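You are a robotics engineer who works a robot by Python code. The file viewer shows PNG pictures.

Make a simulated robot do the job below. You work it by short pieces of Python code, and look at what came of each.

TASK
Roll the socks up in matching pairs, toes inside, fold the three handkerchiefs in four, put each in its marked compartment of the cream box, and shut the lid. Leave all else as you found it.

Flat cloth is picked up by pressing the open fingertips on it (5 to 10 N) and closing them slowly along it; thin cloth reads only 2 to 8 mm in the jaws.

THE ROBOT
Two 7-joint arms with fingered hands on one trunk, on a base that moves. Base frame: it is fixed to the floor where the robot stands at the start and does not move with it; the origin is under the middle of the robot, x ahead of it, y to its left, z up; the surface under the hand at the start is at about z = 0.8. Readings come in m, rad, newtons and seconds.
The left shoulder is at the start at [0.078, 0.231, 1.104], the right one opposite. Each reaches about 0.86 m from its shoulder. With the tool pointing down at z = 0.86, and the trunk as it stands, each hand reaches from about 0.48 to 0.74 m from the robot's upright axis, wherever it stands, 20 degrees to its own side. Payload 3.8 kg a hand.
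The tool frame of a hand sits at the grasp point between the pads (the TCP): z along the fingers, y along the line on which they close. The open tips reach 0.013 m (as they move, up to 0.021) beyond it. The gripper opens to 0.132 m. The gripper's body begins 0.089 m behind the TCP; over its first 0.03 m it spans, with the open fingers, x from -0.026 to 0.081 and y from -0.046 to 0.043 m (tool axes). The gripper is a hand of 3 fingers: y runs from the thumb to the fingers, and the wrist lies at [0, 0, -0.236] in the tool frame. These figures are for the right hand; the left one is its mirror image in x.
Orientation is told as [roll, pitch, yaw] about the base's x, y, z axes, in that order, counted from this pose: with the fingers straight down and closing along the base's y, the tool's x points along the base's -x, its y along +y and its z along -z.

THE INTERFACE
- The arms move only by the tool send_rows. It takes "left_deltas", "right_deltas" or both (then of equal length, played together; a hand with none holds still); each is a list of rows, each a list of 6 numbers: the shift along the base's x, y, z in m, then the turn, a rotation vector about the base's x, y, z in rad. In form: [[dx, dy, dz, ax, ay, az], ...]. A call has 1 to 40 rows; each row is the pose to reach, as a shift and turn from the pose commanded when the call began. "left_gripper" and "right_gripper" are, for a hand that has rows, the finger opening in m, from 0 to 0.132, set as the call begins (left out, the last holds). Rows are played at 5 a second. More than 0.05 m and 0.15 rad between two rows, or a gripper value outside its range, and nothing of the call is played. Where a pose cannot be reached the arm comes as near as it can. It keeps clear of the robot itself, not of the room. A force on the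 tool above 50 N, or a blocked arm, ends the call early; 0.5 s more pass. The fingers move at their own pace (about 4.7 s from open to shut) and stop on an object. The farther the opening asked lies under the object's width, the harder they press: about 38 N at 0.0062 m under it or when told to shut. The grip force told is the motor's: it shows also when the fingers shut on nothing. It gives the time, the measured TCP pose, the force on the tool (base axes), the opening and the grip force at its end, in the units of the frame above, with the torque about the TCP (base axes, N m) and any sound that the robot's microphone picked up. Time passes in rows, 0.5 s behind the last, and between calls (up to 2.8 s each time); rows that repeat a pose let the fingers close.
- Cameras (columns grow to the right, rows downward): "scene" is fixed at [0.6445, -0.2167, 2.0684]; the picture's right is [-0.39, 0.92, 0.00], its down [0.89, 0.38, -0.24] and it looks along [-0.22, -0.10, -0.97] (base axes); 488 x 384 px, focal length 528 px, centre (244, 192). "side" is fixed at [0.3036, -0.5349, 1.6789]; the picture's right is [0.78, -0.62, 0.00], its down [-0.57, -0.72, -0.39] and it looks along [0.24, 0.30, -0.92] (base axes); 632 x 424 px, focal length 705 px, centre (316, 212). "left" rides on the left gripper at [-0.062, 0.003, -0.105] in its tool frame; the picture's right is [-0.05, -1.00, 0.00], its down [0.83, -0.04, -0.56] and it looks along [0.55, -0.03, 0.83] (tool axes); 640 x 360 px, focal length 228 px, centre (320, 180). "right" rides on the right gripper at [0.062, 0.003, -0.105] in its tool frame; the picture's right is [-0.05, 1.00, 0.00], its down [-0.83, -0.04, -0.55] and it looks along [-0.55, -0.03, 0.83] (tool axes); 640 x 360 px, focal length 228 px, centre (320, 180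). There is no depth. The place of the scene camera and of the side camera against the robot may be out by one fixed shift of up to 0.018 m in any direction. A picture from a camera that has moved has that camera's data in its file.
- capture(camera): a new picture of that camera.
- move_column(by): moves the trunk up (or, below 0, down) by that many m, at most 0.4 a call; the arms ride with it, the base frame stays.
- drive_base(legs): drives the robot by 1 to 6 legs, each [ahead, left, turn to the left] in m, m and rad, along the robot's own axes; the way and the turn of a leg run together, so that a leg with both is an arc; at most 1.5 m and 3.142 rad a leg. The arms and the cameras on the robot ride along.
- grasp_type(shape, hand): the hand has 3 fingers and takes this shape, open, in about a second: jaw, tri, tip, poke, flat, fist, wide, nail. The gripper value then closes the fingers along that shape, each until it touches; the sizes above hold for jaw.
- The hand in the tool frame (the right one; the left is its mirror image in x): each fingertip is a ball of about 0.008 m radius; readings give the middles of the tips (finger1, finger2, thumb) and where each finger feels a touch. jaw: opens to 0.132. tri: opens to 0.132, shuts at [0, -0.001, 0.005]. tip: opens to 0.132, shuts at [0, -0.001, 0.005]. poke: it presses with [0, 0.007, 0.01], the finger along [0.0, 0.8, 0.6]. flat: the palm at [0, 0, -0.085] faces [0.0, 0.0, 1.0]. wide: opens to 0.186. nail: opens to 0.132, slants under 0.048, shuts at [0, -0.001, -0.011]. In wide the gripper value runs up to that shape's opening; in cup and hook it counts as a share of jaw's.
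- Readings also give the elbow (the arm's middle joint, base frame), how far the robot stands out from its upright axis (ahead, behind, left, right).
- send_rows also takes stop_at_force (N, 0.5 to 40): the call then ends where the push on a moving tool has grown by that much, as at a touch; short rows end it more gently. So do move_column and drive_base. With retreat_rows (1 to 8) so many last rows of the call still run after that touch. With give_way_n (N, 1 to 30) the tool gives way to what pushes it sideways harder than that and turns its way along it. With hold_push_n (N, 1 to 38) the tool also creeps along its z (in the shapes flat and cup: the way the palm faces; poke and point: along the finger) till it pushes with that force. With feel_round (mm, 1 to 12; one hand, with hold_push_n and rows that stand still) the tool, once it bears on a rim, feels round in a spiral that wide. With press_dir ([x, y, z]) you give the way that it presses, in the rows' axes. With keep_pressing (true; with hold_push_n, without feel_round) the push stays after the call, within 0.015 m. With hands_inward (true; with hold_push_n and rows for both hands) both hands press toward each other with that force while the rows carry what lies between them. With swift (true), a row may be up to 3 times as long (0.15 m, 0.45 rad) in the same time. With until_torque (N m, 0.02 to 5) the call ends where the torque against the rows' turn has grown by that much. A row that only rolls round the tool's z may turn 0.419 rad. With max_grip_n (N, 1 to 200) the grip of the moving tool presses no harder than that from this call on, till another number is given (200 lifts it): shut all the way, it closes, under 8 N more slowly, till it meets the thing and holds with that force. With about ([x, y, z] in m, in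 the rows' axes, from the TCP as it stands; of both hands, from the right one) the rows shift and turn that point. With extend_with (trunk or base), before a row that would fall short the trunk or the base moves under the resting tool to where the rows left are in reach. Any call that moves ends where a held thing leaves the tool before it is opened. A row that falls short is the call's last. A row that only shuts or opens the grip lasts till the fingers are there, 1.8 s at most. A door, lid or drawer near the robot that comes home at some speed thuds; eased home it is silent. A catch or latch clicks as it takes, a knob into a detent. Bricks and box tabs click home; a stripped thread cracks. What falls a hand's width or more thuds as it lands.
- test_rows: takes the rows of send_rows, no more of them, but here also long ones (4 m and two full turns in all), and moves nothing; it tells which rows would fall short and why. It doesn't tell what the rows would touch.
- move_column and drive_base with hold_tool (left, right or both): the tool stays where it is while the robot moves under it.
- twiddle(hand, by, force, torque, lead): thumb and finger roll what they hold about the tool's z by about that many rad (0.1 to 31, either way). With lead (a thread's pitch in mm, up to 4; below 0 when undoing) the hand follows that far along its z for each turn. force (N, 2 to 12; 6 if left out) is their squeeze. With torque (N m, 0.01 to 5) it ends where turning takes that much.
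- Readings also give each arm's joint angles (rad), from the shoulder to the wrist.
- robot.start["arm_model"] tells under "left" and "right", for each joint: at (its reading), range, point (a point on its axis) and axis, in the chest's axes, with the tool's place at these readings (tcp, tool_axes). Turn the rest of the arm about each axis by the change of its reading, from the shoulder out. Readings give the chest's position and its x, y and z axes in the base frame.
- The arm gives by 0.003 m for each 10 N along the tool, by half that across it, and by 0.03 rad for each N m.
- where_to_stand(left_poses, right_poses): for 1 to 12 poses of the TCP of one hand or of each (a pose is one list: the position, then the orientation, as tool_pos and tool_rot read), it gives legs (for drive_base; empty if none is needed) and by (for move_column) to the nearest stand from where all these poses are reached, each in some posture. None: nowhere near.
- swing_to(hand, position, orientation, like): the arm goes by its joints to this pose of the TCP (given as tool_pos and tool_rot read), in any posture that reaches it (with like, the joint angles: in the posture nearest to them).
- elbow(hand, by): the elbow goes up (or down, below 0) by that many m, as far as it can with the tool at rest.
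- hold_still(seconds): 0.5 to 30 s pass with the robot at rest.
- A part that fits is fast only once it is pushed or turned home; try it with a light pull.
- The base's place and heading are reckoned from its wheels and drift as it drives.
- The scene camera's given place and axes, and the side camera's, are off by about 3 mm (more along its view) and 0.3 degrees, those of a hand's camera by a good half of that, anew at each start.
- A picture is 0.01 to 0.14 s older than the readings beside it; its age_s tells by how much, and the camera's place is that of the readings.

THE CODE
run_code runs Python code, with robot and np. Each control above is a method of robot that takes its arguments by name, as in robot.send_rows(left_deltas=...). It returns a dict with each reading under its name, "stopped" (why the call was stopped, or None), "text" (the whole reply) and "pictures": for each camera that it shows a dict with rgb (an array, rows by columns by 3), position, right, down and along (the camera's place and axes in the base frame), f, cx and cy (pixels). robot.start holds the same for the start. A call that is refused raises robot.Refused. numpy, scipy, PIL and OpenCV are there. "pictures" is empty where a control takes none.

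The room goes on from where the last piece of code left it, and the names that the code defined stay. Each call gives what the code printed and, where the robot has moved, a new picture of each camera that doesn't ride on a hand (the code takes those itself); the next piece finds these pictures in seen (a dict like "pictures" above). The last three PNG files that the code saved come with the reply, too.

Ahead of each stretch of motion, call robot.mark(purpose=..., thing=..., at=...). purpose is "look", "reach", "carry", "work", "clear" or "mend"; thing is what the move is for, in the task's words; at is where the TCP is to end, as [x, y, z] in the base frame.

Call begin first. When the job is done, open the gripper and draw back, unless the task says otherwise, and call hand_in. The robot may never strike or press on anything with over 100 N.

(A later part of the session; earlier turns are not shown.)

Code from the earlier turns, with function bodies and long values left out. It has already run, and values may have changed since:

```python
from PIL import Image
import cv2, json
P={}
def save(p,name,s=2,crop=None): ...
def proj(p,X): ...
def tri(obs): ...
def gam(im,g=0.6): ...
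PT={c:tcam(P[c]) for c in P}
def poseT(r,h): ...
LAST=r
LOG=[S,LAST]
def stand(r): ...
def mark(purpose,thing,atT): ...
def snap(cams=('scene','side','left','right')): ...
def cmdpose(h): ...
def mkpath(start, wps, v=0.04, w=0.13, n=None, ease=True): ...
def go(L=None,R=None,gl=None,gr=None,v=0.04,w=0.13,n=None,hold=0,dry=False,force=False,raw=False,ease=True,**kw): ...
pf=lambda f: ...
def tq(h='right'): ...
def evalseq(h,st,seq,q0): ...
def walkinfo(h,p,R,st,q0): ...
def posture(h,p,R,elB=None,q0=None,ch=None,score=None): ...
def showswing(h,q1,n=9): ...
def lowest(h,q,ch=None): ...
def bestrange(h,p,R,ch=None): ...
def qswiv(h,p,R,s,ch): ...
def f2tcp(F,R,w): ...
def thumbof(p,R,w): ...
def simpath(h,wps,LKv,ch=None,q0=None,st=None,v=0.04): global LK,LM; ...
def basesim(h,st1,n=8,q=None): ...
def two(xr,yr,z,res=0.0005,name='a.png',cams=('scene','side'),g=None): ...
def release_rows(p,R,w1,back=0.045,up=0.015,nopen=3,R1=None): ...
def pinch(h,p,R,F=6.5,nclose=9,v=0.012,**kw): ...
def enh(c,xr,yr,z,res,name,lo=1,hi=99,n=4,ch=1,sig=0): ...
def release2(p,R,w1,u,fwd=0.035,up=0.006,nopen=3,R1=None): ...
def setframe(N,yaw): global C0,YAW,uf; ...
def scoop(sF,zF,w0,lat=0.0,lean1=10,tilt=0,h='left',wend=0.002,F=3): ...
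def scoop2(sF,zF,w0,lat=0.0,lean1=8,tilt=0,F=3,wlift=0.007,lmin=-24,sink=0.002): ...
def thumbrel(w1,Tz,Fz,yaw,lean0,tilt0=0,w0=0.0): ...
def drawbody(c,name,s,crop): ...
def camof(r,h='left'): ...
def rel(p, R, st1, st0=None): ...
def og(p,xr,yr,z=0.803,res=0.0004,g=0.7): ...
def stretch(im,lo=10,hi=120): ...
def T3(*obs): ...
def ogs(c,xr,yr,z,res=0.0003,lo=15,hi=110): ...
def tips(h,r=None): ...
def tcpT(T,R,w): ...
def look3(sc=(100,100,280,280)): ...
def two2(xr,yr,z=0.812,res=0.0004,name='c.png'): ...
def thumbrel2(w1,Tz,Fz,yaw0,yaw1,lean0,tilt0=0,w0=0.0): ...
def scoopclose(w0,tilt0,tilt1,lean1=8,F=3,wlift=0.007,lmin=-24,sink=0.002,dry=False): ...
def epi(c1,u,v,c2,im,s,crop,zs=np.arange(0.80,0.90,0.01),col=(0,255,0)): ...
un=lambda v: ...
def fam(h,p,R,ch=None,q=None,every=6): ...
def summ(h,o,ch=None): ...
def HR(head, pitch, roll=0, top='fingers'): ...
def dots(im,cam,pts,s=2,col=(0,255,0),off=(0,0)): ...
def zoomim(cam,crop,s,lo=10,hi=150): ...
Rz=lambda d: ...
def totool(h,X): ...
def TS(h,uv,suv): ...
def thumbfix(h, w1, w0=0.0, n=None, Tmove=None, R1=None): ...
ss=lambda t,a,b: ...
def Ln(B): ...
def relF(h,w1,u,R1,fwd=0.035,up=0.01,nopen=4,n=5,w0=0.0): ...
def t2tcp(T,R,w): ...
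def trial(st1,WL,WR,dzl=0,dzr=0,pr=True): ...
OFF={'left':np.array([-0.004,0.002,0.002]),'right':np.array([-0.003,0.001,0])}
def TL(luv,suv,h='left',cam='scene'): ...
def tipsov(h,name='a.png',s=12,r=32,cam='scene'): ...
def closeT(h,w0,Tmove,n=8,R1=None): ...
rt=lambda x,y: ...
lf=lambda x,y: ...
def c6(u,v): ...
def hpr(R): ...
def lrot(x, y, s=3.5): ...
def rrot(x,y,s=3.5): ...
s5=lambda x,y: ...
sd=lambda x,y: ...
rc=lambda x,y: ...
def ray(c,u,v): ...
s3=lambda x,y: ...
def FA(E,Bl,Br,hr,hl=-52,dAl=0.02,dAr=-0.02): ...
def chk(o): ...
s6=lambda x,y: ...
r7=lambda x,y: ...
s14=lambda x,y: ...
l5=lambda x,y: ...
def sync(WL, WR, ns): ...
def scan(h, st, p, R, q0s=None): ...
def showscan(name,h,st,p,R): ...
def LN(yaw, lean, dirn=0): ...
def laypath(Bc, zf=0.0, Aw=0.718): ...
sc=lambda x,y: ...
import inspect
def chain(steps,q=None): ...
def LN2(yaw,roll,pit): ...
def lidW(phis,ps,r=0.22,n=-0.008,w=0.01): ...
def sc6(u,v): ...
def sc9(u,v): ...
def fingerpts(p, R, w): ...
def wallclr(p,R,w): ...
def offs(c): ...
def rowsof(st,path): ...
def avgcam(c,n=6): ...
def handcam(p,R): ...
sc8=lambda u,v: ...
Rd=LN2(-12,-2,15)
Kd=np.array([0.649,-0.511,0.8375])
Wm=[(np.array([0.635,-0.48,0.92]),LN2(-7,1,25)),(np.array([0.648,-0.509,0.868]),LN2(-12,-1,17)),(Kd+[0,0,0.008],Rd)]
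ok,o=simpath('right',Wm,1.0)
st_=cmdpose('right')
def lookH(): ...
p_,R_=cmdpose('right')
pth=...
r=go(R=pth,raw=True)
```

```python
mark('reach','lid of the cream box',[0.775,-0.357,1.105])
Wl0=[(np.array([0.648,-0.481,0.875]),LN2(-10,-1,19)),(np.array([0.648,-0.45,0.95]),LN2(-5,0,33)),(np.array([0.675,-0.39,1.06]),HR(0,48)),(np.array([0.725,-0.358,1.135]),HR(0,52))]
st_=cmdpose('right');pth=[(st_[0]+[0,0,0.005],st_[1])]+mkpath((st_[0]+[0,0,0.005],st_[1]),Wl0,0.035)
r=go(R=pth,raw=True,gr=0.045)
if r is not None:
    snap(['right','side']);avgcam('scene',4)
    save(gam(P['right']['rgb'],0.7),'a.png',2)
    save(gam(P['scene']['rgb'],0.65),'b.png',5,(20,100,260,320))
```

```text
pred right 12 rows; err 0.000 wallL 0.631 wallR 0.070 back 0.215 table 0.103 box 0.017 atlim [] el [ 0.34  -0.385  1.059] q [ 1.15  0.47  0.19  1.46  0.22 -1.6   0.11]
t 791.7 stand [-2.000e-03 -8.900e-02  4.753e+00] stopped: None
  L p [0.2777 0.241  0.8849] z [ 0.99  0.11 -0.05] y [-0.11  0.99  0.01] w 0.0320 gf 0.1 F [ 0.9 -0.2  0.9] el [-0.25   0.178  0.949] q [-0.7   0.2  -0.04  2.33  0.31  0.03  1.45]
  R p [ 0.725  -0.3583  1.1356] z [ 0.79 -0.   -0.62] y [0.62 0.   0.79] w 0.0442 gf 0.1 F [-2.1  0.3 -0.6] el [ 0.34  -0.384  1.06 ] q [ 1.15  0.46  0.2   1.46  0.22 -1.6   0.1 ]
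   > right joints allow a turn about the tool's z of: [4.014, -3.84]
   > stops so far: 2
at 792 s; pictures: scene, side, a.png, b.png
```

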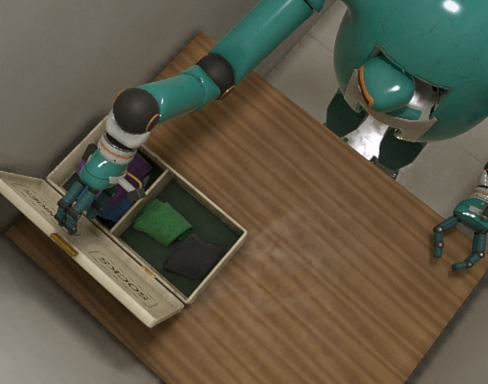

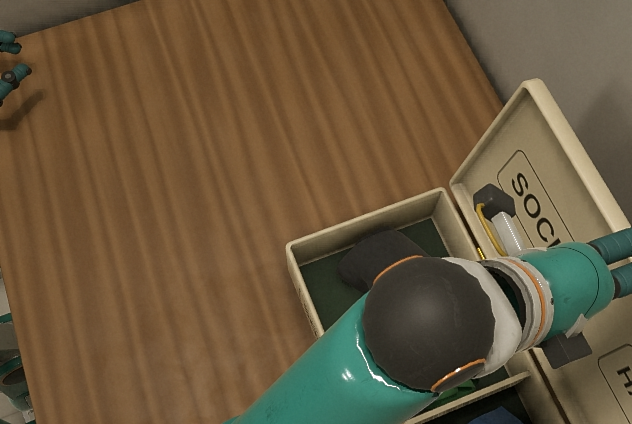

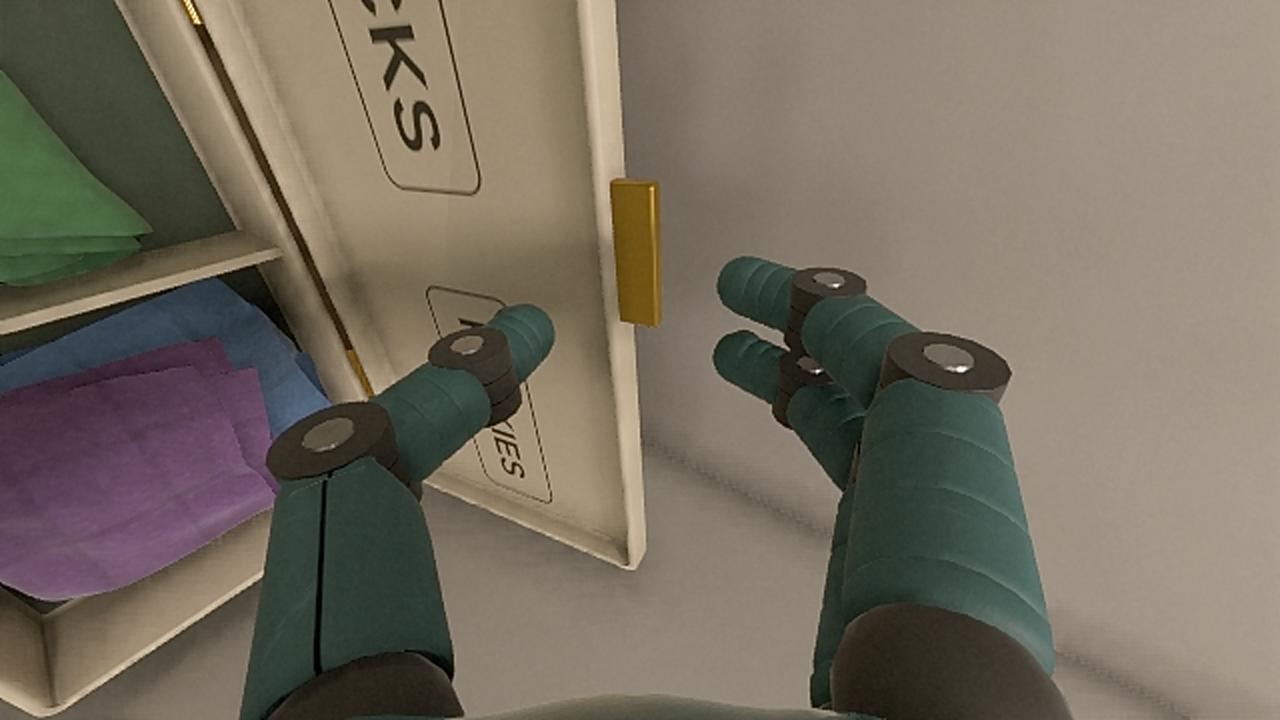

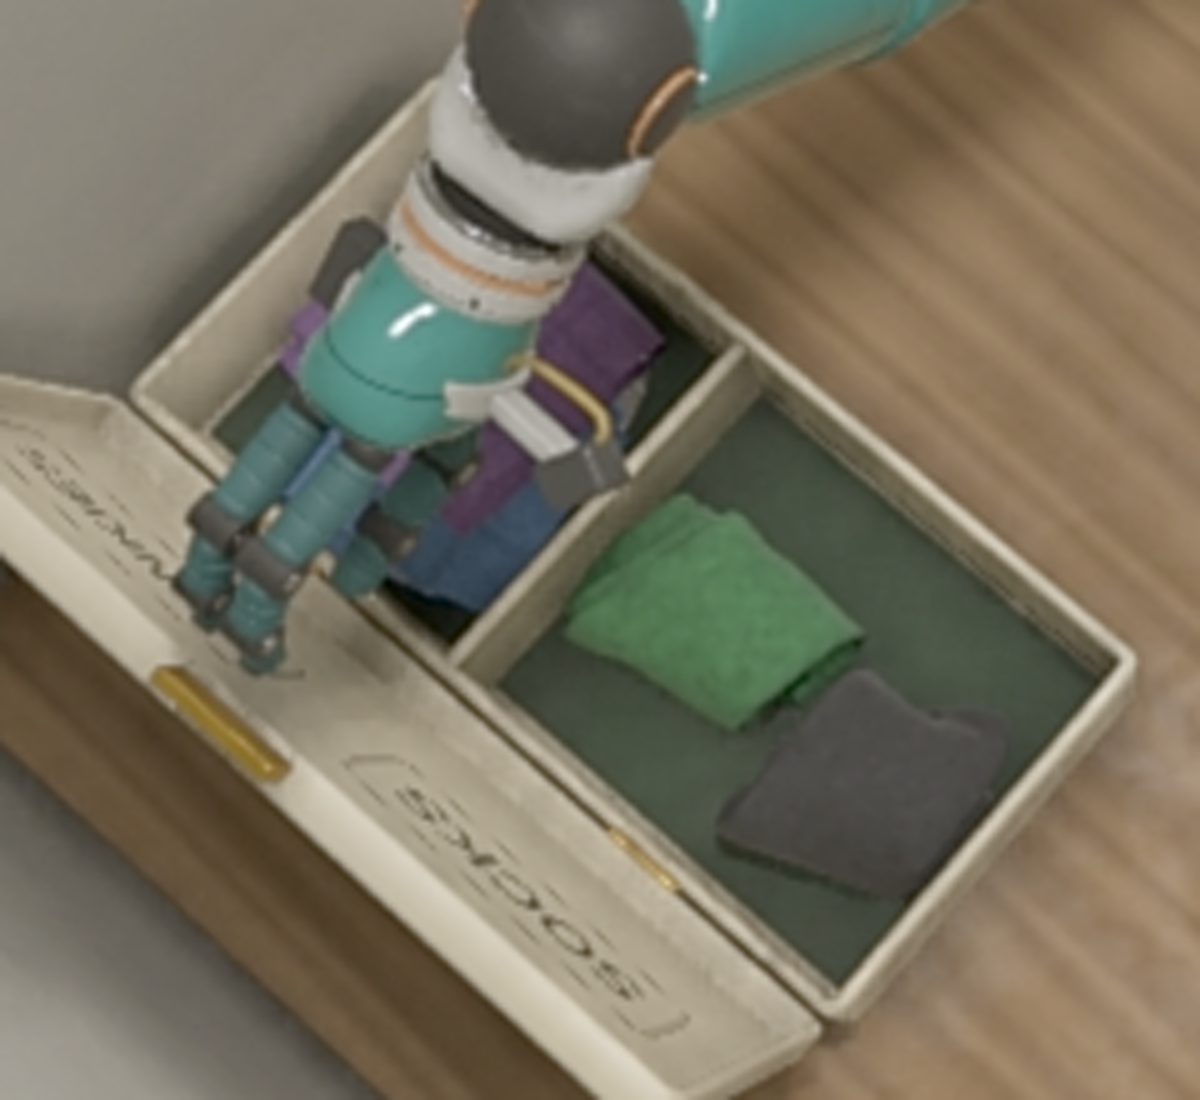

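```python
save(gam(P['right']['rgb'],0.7),'a.png',10,(290,80,350,172))
save(gam(P['scene']['rgb'],0.7),'b.png',24,(45,226,85,264))
ps=dict(PT['scene']);ps['position']=np.array(PT['scene']['position'])+OFF['right']
sc5=lambda u,v:(20+(u+0.5)/5-0.5,100+(v+0.5)/5-0.5)
hv=lambda u,v:((u+0.5)/2-0.5,(v+0.5)/2-0.5)
for nm,a,b in [('root L',(289,768),(611,180)),('tip L',(270,775),(653,181)),('tip R',(160,674),(654,325)),('root R',(181,668),(621,321)),('divider far end',(457,658),(278,255)),('hinge R',(310,560),(352,350)),('hinge L right end',(612,830),(195,22))]:
    X,e=tri([(ps,)+sc5(*a),(PT['right'],)+hv(*b)]);print(nm,X.round(4),[np.round(x,1) for x in e])
```

```text
root L [ 0.7767 -0.3352  1.083 ] [array([0.3, 0.2]), array([0.2, 0.8])]
tip L [ 0.7814 -0.3343  1.0988] [array([-0., -0.]), array([-0. , -0.1])]
tip R [ 0.7808 -0.3931  1.0973] [array([-0.1, -0.3]), array([-0. , -0.7])]
root R [ 0.7759 -0.3938  1.0827] [array([ 0. , -0.1]), array([-0. , -0.1])]
divider far end [ 0.7136 -0.384   0.8665] [array([-0.5, -0.3]), array([-0.9, -1. ])]
hinge R [ 0.7252 -0.4612  0.8723] [array([0.6, 1.5]), array([0. , 2.6])]
hinge L right end [ 0.7254 -0.2731  0.8734] [array([-0.2,  0.1]), array([-0.8, -0.4])]
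at 792 s; pictures: a.png, b.png
```

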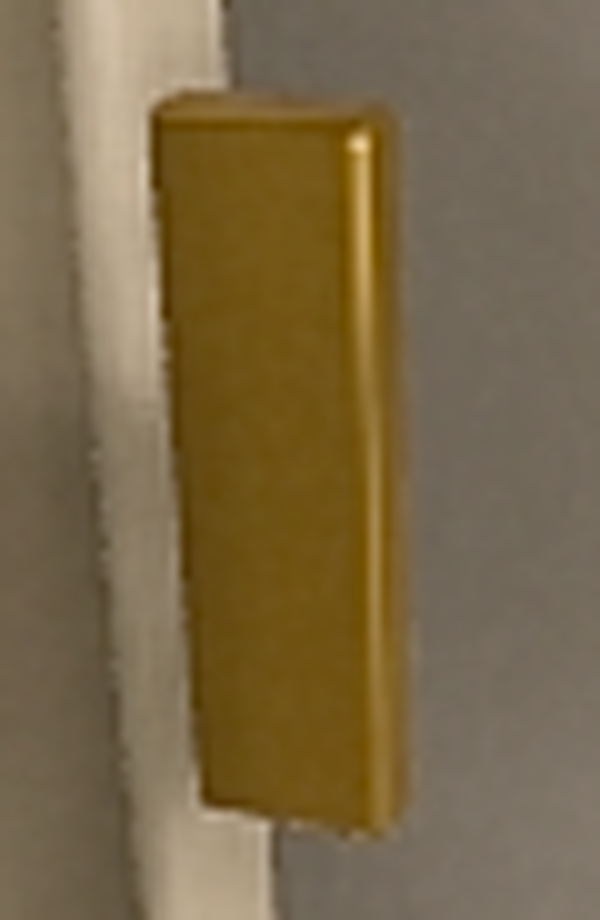

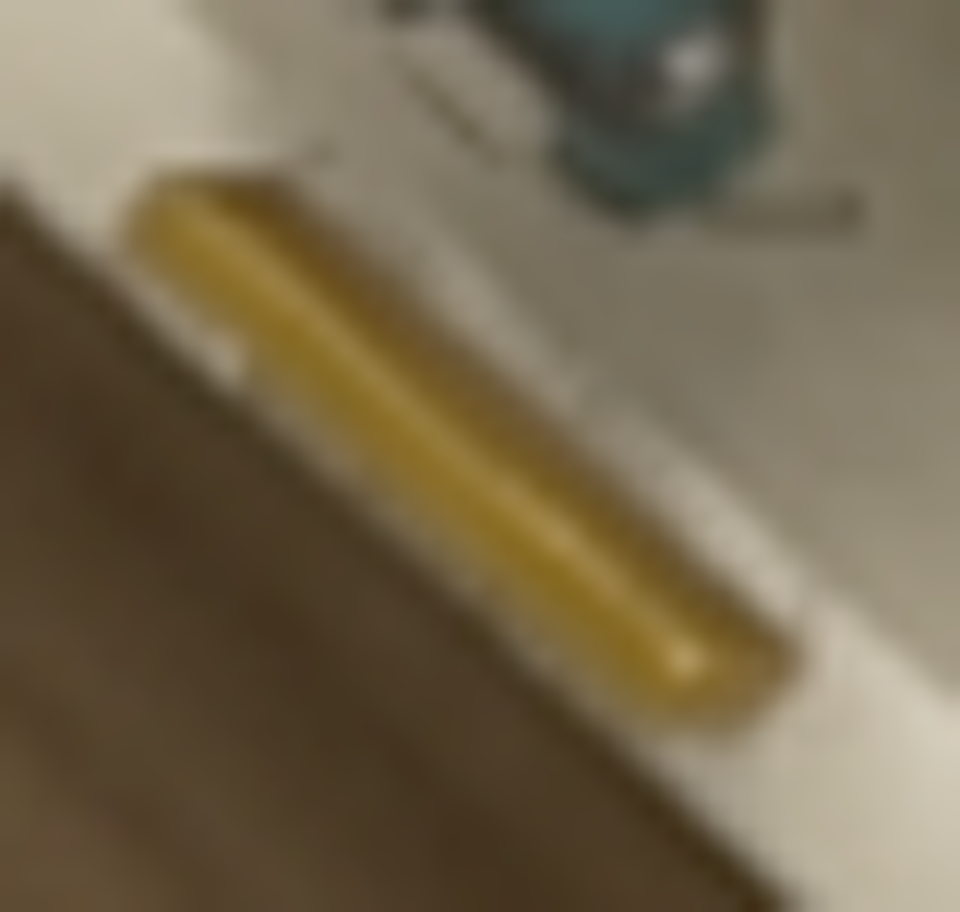

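```python
p_,R_=poseT(LAST,'right')
c_=proj(PT['scene'],p_).astype(int);rr=30;s_=16;x0_,y0_=c_[0]-rr,c_[1]-rr
im=cv2.resize(gam(P['scene']['rgb'],0.55)[y0_:y0_+2*rr,x0_:x0_+2*rr],None,fx=s_,fy=s_,interpolation=cv2.INTER_CUBIC)
for t in LAST['right_fingertips']:
    X=p_+R_@np.array(t)-OFF['right'];q=proj(PT['scene'],X);d=np.linalg.norm(X-PT['scene']['position'])
    cv2.circle(im,(int((q[0]-x0_+0.5)*s_),int((q[1]-y0_+0.5)*s_)),int(0.008*528/d*s_),(255,255,0),1)
Image.fromarray(im).save('a.png')
im=cv2.resize(gam(P['right']['rgb'],0.6)[110:230,220:440],None,fx=5,fy=5,interpolation=cv2.INTER_CUBIC)
for t in LAST['right_fingertips']:
    X=p_+R_@np.array(t);q=proj(PT['right'],X);d=(X-PT['right']['position'])@PT['right']['along']
    cv2.circle(im,(int((q[0]-220+0.5)*5),int((q[1]-110+0.5)*5)),int(0.008*228/d*5),(255,255,0),1)
Image.fromarray(im).save('b.png')
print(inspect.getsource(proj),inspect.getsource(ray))
```

```text
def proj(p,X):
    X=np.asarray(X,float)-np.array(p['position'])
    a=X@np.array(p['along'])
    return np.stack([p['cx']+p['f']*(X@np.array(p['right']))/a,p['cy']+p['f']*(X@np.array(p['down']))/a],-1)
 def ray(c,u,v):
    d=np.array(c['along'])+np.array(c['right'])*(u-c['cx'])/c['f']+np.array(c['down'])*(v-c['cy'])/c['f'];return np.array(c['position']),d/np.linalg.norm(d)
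at 792 s; pictures: a.png, b.png
```

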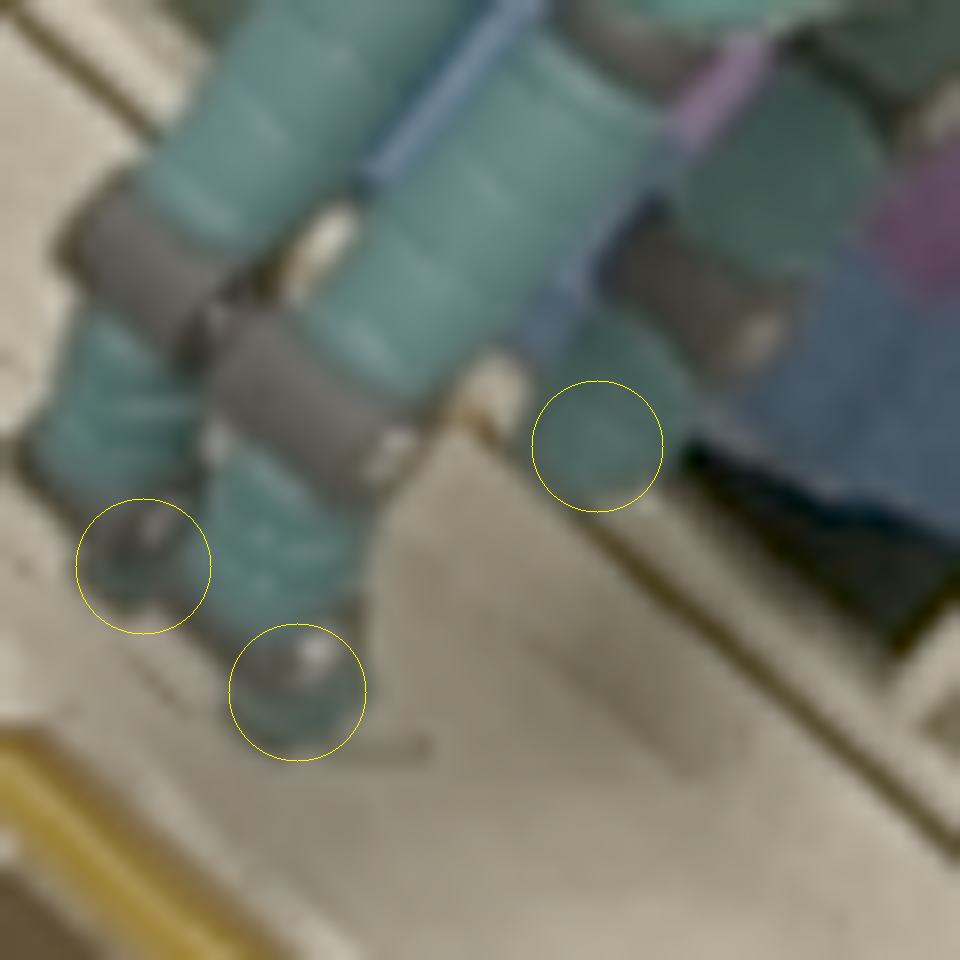

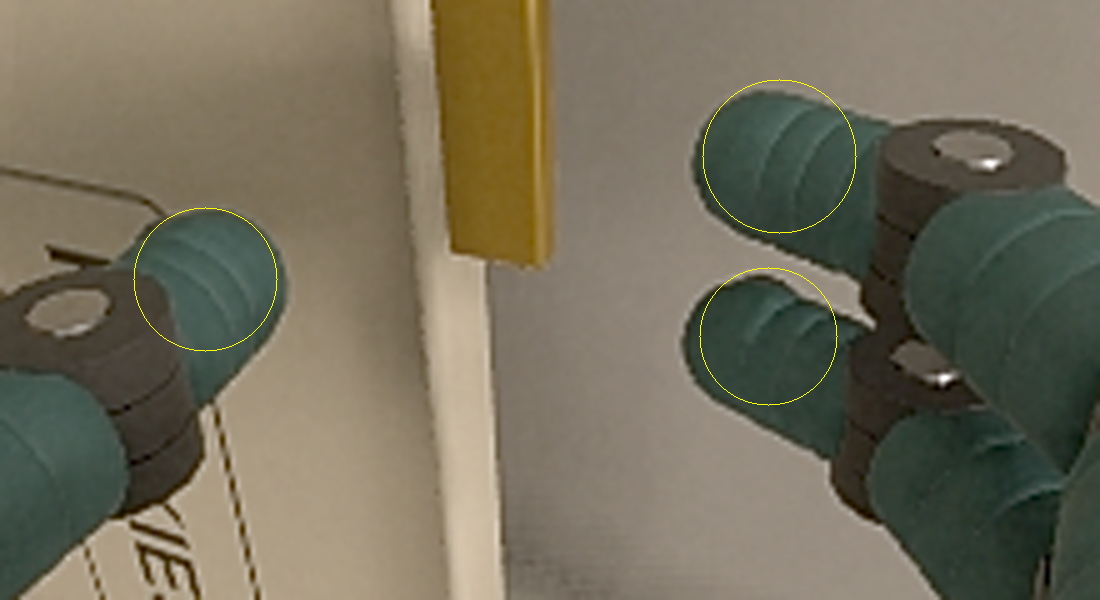

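```python
Hh=np.array([0.7255,0.874]);Bt=-0.363;PHI0=102.3
def lp(phi,r_,n_):
    a=np.radians(phi);x=Hh+r_*np.array([-np.cos(a),np.sin(a)])+n_*np.array([np.sin(a),np.cos(a)]);return np.array([x[0],Bt,x[1]])
def tolid(X,phi):
    a=np.radians(phi);d=np.asarray(X)[...,[0,2]]-Hh;return np.stack([d@np.array([-np.cos(a),np.sin(a)]),d@np.array([np.sin(a),np.cos(a)])],-1)
def lidclr(p,R,w,phi):
    X=fingerpts(np.array(p),R,w);L=tolid(X,phi);rects=[((0.215,0.005),(0.232,0.012)),((0.208,0.0),(0.215,0.020)),((0.0,0.015),(0.215,0.020))]
    d=np.min([np.linalg.norm(np.maximum(0,np.maximum(np.array(lo)-L,L-np.array(hi))),axis=1) for lo,hi in rects],0)-0.008
    return d[:36].min().round(4),d[36:].min().round(4)
pA=39;RA=HR(0,pA);FA=lp(PHI0,0.2275,0.027)
WA=[(f2tcp(lp(PHI0,0.258,0.010),HR(0,45),0.044),HR(0,45)),(f2tcp(lp(PHI0,0.238,0.025),HR(0,41),0.044),HR(0,41)),(f2tcp(FA,RA,0.044),RA)]
pthA=mkpath(cmdpose('right'),WA,0.016,0.06)
for a,b in pthA: print(a.round(4),hpr(b),lidclr(a,b,0.044,PHI0))
phis=np.array([102.3,101,98.8,96,93,90,87,84,81,78.5,77]);pits=np.interp(-phis,-np.array([102.3,92,84,77]),[39,29,23.5,23]);pthB=[]
for k,(f_,pt) in enumerate(zip(phis,pits)):
    w_=max(0.020,0.044-0.0056*(k+0.7));Rk=HR(0,pt);Fk=lp(f_,0.2275,0.023 if k==0 else 0.020);a=f2tcp(Fk,Rk,w_);pthB.append((a,Rk))
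    print(f_,round(pt,1),round(w_,4),a.round(4),'T',tolid(thumbof(a,Rk,w_),f_).round(4),lidclr(a,Rk,w_,f_))
phc=np.array([75,70,62,52,42,32,23,15,9,5,2.5,1]);pc=np.interp(-phc,-np.array([75,55,40,25,10,0]),[24,35,44,50,55,56]);pthC=[]
for k,(f_,pt) in enumerate(zip(phc,pc)):
    w_=min(0.04,0.020+0.0056*(k+0.7));Rk=HR(0,pt);a=t2tcp(lp(f_,0.2245,-0.003),Rk,w_);pthC.append((a,Rk));print(f_,a.round(4),lidclr(a,Rk,w_,f_))
chain([('A',stand(LAST),pthA,0),('B',stand(LAST),pthB,0),('C',stand(LAST),pthC,0)])
```

```text
[ 0.7315 -0.3593  1.1332] (0, 51, 0) (np.float64(0.0507), np.float64(0.0507))
[ 0.7438 -0.361   1.1267] (0, 49, 0) (np.float64(0.0392), np.float64(0.0377))
[ 0.7549 -0.3623  1.1183] (0, 47, 0) (np.float64(0.0279), np.float64(0.0253))
[ 0.7643 -0.363   1.1079] (0, 45, 0) (np.float64(0.0178), np.float64(0.0147))
[ 0.7718 -0.363   1.096 ] (0, 43, 0) (np.float64(0.0081), np.float64(0.0076))
[ 0.7747 -0.363   1.0825] (0, 40, 0) (np.float64(0.0046), np.float64(0.0133))
[ 0.7739 -0.363   1.0755] (0, 39, 0) (np.float64(0.0036), np.float64(0.0163))
102.3 39.0 0.0401 [ 0.7715 -0.363   1.0776] T [ 0.1836 -0.0135] (np.float64(-0.0002), np.float64(0.0171))
101.0 37.7 0.0345 [ 0.7655 -0.363   1.082 ] T [ 0.1895 -0.0147] (np.float64(-0.0025), np.float64(0.0127))
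98.8 35.6 0.0289 [ 0.7589 -0.363   1.0868] T [ 0.1961 -0.0135] (np.float64(-0.002), np.float64(0.0069))
96.0 32.9 0.0233 [ 0.75   -0.363   1.0917] T [ 0.203 -0.012] (np.float64(-0.0017), np.float64(0.0018))
93.0 30.0 0.02 [ 0.7393 -0.363   1.0955] T [ 0.2082 -0.0116] (np.float64(-0.0017), np.float64(0.0005))
90.0 27.6 0.02 [ 0.7272 -0.363   1.0976] T [ 0.2112 -0.0132] (np.float64(-0.0018), np.float64(0.0021))
87.0 25.6 0.02 [ 0.7152 -0.363   1.099 ] T [ 0.2142 -0.0146] (np.float64(-0.0018), np.float64(0.0034))
84.0 23.5 0.02 [ 0.7031 -0.363   1.0998] T [ 0.2173 -0.0156] (np.float64(-0.0019), np.float64(0.0046))
81.0 23.3 0.02 [ 0.6912 -0.363   1.0993] T [ 0.2193 -0.0161] (np.float64(-0.0019), np.float64(0.0056))
78.5 23.1 0.02 [ 0.6812 -0.363   1.0985] T [ 0.221  -0.0164] (np.float64(-0.002), np.float64(0.0065))
77.0 23.0 0.02 [ 0.6753 -0.363   1.0977] T [ 0.2221 -0.0166] (np.float64(-0.002), np.float64(0.007))
75.0 [ 0.682  -0.363   1.1023] (np.float64(0.0134), np.float64(-0.0031))
70.0 [ 0.6653 -0.363   1.0982] (np.float64(0.0174), np.float64(-0.0031))
62.0 [ 0.6381 -0.363   1.088 ] (np.float64(0.0213), np.float64(-0.0031))
52.0 [ 0.6057 -0.363   1.0696] (np.float64(0.0248), np.float64(-0.003))
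42.0 [ 0.5752 -0.363   1.0446] (np.float64(0.0239), np.float64(-0.0029))
32.0 [ 0.5503 -0.363   1.0144] (np.float64(0.0228), np.float64(-0.0028))
23.0 [ 0.533  -0.363   0.9839] (np.float64(0.0215), np.float64(-0.0026))
15.0 [ 0.522  -0.363   0.9549] (np.float64(0.0197), np.float64(-0.0024))
9.0 [ 0.5166 -0.363   0.9322] (np.float64(0.018), np.float64(-0.0023))
5.0 [ 0.5147 -0.363   0.9167] (np.float64(0.0164), np.float64(-0.0021))
2.5 [ 0.5141 -0.363   0.907 ] (np.float64(0.0152), np.float64(-0.002))
1.0 [ 0.5139 -0.363   0.9012] (np.float64(0.0145), np.float64(-0.002))
A LK 1.0 sw0 12 False err 0.0002 elB -0.382..-0.367 sw 12 q2min 0.46 q4 0.90..1.37 q6 -1.57..-1.47 q7 0.04..0.10 qend [ 1.35  0.47  0.16  0.9   0.22 -1.47  0.04] wallR 0.153 row 0/4 sph 5
A LK 0.0 sw0 12 False err 0.0002 elB -0.382..-0.367 sw 12 q2min 0.46 q4 0.90..1.37 q6 -1.57..-1.47 q7 0.04..0.10 qend [ 1.35  0.47  0.16  0.9   0.22 -1.47  0.04] wallR 0.153 row 0/4 sph 5
B LK 1.0 sw0 12 True err 0.0001 elB -0.380..-0.367 sw 13 q2min 0.48 q4 0.89..1.15 q6 -1.98..-1.56 q7 0.04..0.09 qend [ 1.33  0.51  0.15  1.15  0.28 -1.98  0.09] wallR 0.155 row 3/4 sph 5
B LK 0.0 sw0 12 True err 0.0001 elB -0.376..-0.367 sw 12 q2min 0.48 q4 0.89..1.15 q6 -1.99..-1.56 q7 0.04..0.07 qend [ 1.33  0.5   0.17  1.15  0.26 -1.99  0.07] wallR 0.159 row 3/4 sph 5
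C LK 1.0 sw0 12 True err 0.0001 elB -0.500..-0.383 sw 36 q2min 0.51 q4 1.22..2.28 q6 -1.99..-1.25 q7 0.10..0.51 qend [ 0.17  0.56 -0.06  2.24  0.17 -1.25  0.51] wallR 0.035 row 6/9 sph 5
C LK 0.0 sw0 12 True err 0.0002 elB -0.459..-0.379 sw 26 q2min 0.40 q4 1.22..2.28 q6 -1.99..-1.28 q7 0.08..0.36 qend [ 0.16  0.4   0.03  2.24  0.15 -1.28  0.34] wallR 0.076 row 5/9 sph 5
at 792 s; pictures: scene, side
```

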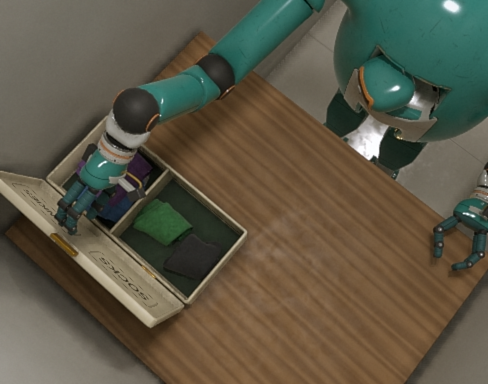

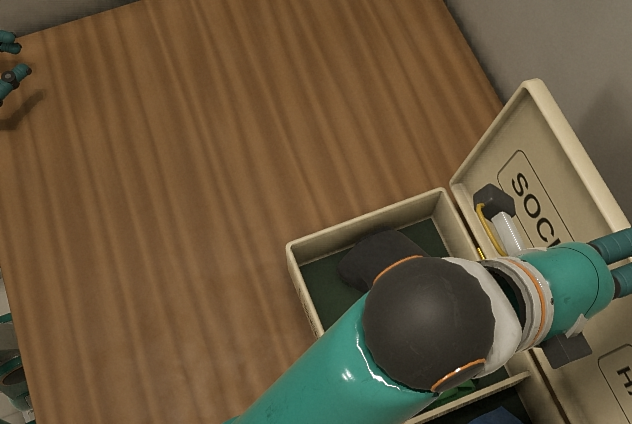

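```python
mark('reach','lid of the cream box',pthA[-1][0])
r=go(R=pthA,raw=True,force=True,stop_at_force=2.5)
if r is not None:
    print(tips('right'))
    snap(['right','side']);avgcam('scene',3)
    save(gam(P['right']['rgb'],0.7),'a.png',4,(200,60,480,280))
    save(gam(P['scene']['rgb'],0.65),'b.png',10,(20,180,130,290))
```

```text
pred right 7 rows; err 0.000 wallL 0.632 wallR 0.153 back 0.148 table 0.193 box 0.001 atlim [] el [ 0.362 -0.367  1.117] q [ 1.34  0.48  0.16  0.92  0.22 -1.48  0.04]
t 795.5 stand [-2.000e-03 -8.900e-02  4.753e+00] stopped: None
  L p [0.2777 0.241  0.8851] z [ 0.99  0.11 -0.05] y [-0.11  0.99  0.01] w 0.0320 gf 0.1 F [ 0.7 -0.3  1.1] el [-0.25   0.178  0.949] q [-0.7   0.2  -0.04  2.33  0.31  0.03  1.45]
  R p [ 0.7735 -0.363   1.0755] z [ 0.63 -0.   -0.78] y [ 0.78 -0.    0.63] w 0.0442 gf 0.0 F [-1.8  0.3 -0.5] el [ 0.361 -0.368  1.116] q [ 1.33  0.48  0.16  0.93  0.22 -1.48  0.04]
   > right joints allow a turn about the tool's z of: [3.491, -3.316]
   > stops so far: 2
['right_fingertips: [[0.0114, 0.0296, 0.0047], [-0.0113, 0.0303, 0.0053], [0.0003, -0.0324, 0.0036]]']
at 796 s; pictures: scene, side, a.png, b.png
```

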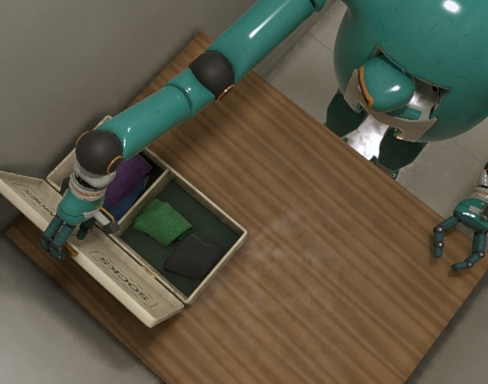

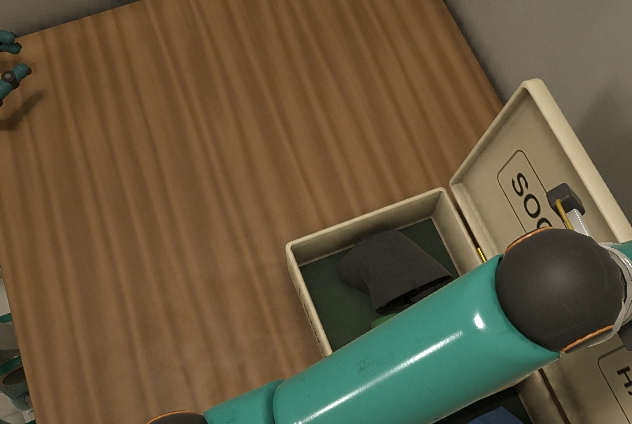

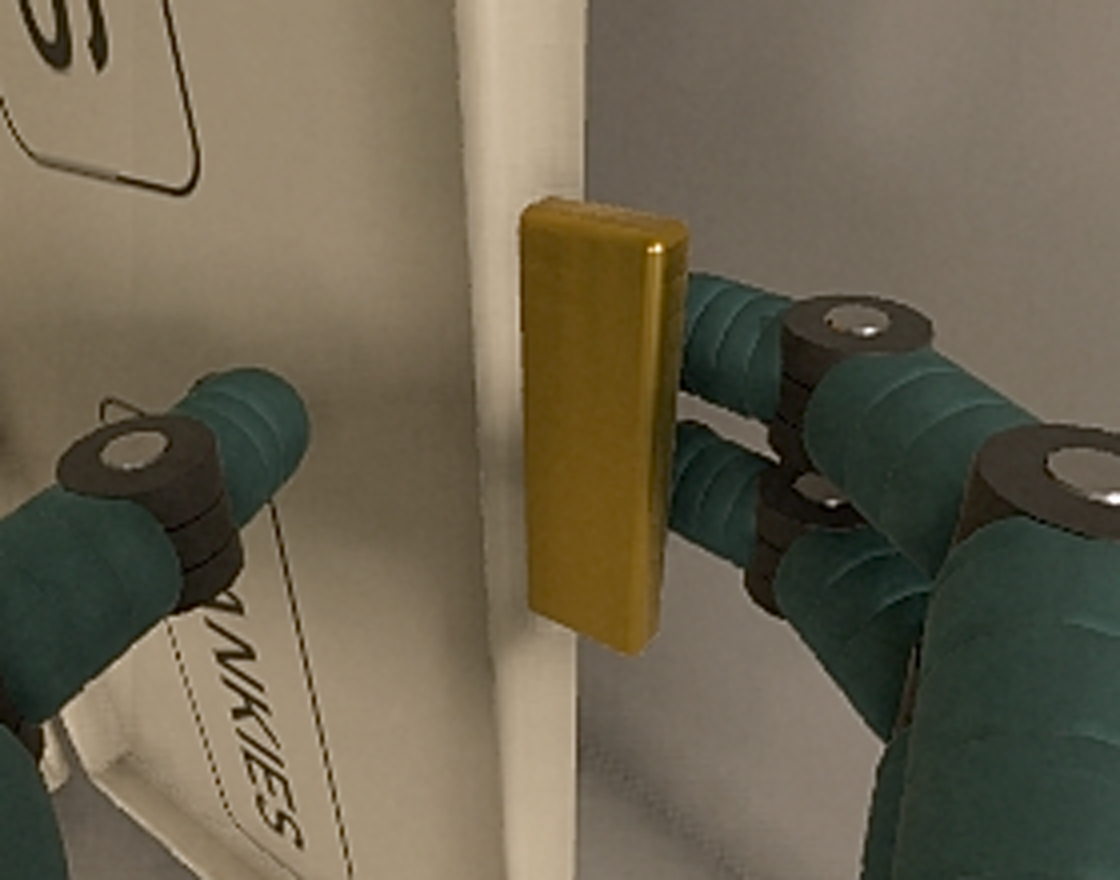

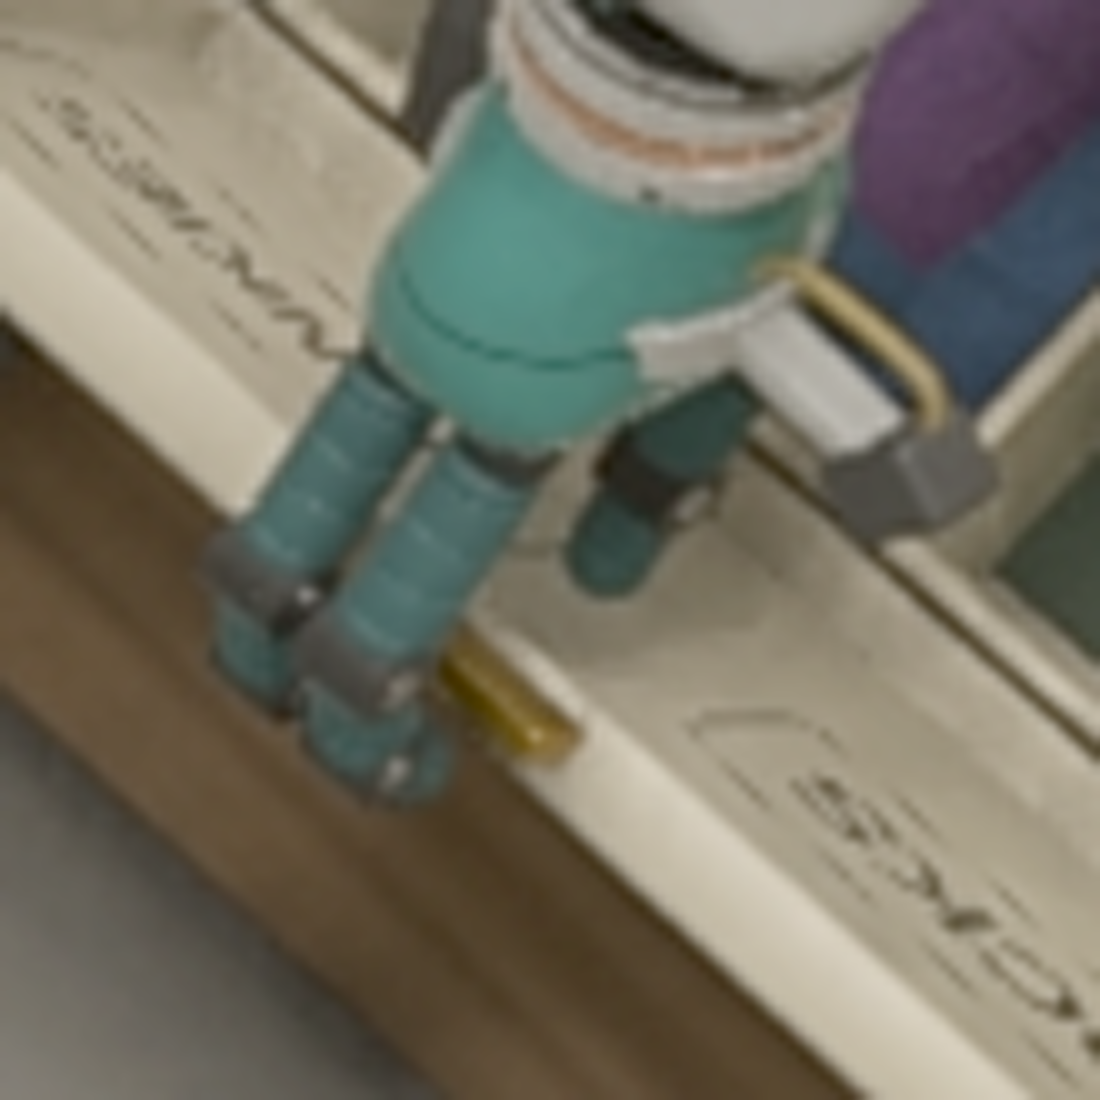

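```python
h4=lambda u,v:(200+(u+0.5)/4-0.5,60+(v+0.5)/4-0.5)
def onB(c,px,Bv):
    o,d=ray(c,*px);return o+d*(Bv-o[1])/d[1]
lg=[l for l in LOG if abs(l['t']-791.7)<0.05][0];hc=handcam(*poseT(lg,'right'))
for nm,a,b in [('root L',(522,215),(611,180)),('tip L',(662,243),(654,181)),('tip R',(637,655),(654,325)),('root R',(530,607),(621,321))]:
    X,e=tri([(PT['right'],)+h4(*a),(hc,)+hv(*b)]);print(nm,X.round(4),[np.round(x,1) for x in e],tolid(X,PHI0).round(4))
# size-based
for a,b in [((522,215),(530,607)),((662,243),(637,655))]:
    o,d1=ray(PT['right'],*h4(*a));o,d2=ray(PT['right'],*h4(*b))
    M=np.c_[d1,-d2];t=np.linalg.lstsq(M,np.array([0,0.0587,0]),rcond=None)[0];X=o+t[0]*d1;print(X.round(4),(o+t[1]*d2).round(4),tolid(X,PHI0).round(4))
p_,R_=poseT(LAST,'right');print([tolid(p_+R_@np.array(t),PHI0).round(4) for t in LAST['right_fingertips']])
```

```text
root L [ 0.7742 -0.333   1.0841] [array([-0.2, -0.2]), array([-0.7,  0.3])] [0.2157 0.0028]
tip L [ 0.7742 -0.3315  1.104 ] [array([-0.3, -0.1]), array([-0.5,  0.2])] [ 0.2351 -0.0014]
tip R [ 0.7793 -0.3917  1.0986] [array([-1.6, -0.4]), array([0.5, 0.4])] [0.2309 0.0047]
root R [ 0.7773 -0.3942  1.0802] [array([0.1, 0.1]), array([-0.8,  0.2])] [0.2125 0.0067]
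[ 0.7767 -0.3343  1.0814] [ 0.7764 -0.393   1.0812] [0.2135 0.0058]
[ 0.7811 -0.3347  1.0983] [ 0.7811 -0.3934  1.0983] [0.231  0.0065]
[array([0.2273, 0.0262]), array([0.2275, 0.0271]), array([ 0.1795, -0.0134])]
at 796 s; pictures: none, as the robot has not moved
```

```python
phis=np.array([102.3,101,98.8,96,93,90,87,84,81.5,79.5,78.5]);pits=np.interp(-phis,-np.array([102.3,93,85,78.5]),[39,30.5,27.5,29]);rs=np.interp(-phis,-np.array([102.3,92,84,78]),[0.2255,0.2255,0.2275,0.2285]);pthB=[]
for k,(f_,pt,r_) in enumerate(zip(phis,pits,rs)):
    w_=max(0.020,0.044-0.0056*(k+0.7));Rk=HR(0,pt);Fk=lp(f_,r_,0.024 if k==0 else 0.021);a=f2tcp(Fk,Rk,w_);pthB.append((a,Rk))
    print(f_,'T',tolid(thumbof(a,Rk,w_),f_).round(4),lidclr(a,Rk,w_,f_))
mark('work','lid of the cream box',[0.514,-0.363,0.895])
r=go(R=pthB,raw=True,force=True,gr=0.020,max_grip_n=4)
if r is not None:
    print(tips('right'),tq('right'))
    snap(['right','side','left']);avgcam('scene',2)
    save(gam(P['right']['rgb'],0.7),'a.png',4,(200,60,480,280))
    save(gam(P['left']['rgb'],0.8),'b.png',2)
```

```text
102.3 T [ 0.1816 -0.0125] (np.float64(0.0004), np.float64(0.0168))
101.0 T [ 0.1874 -0.0137] (np.float64(-0.0022), np.float64(0.0139))
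98.8 T [ 0.194  -0.0124] (np.float64(-0.0015), np.float64(0.0078))
96.0 T [ 0.2008 -0.0108] (np.float64(-0.0007), np.float64(0.0019))
93.0 T [ 0.2059 -0.0104] (np.float64(-0.0007), np.float64(-0.0005))
90.0 T [ 0.2087 -0.0117] (np.float64(-0.0007), np.float64(0.0006))
87.0 T [ 0.2119 -0.0129] (np.float64(-0.0008), np.float64(0.0018))
84.0 T [ 0.2147 -0.0137] (np.float64(-0.0009), np.float64(0.0026))
81.5 T [ 0.2163 -0.0141] (np.float64(-0.0009), np.float64(0.0031))
79.5 T [ 0.2176 -0.0144] (np.float64(-0.0009), np.float64(0.0036))
78.5 T [ 0.2182 -0.0146] (np.float64(-0.0009), np.float64(0.0039))
 pred right 11 rows; err 0.000 wallL 0.636 wallR 0.155 back 0.150 table 0.224 box 0.002 atlim [] el [ 0.354 -0.38   1.096] q [ 1.26  0.49  0.18  1.28  0.26 -1.93  0.09]
   alt right elbow B range -0.393 -0.368 end [ 0.352 -0.393  1.099] ok False
t 798.1 stand [-2.000e-03 -8.900e-02  4.753e+00] stopped: None
  L p [0.2777 0.241  0.8851] z [ 0.99  0.11 -0.05] y [-0.11  0.99  0.01] w 0.0320 gf 0.1 F [ 0.9 -0.2  1.3] el [-0.25   0.178  0.949] q [-0.7   0.2  -0.04  2.33  0.31  0.03  1.45]
  R p [ 0.6812 -0.3632  1.0984] z [ 0.48 -0.   -0.88] y [ 0.88 -0.    0.48] w 0.0197 gf 0.1 F [-1.9  0.4 -0.6] el [ 0.354 -0.381  1.096] q [ 1.26  0.49  0.18  1.28  0.26 -1.94  0.09]
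   > right_touch: [-, -, [0.0005, -0.011, 0.0091]]
   > right joints allow a turn about the tool's z of: [3.665, -3.491]
   > stops so far: 2
['right_fingertips: [[0.0127, 0.0182, 0.0054], [-0.0122, 0.018, 0.0046], [0.0002, -0.0188, 0.004]]', 'right_touch: [-, -, [0.0005, -0.011, 0.0091]]'] [-0.273 -0.083  0.   ]
at 798 s; pictures: scene, side, a.png, b.png
```

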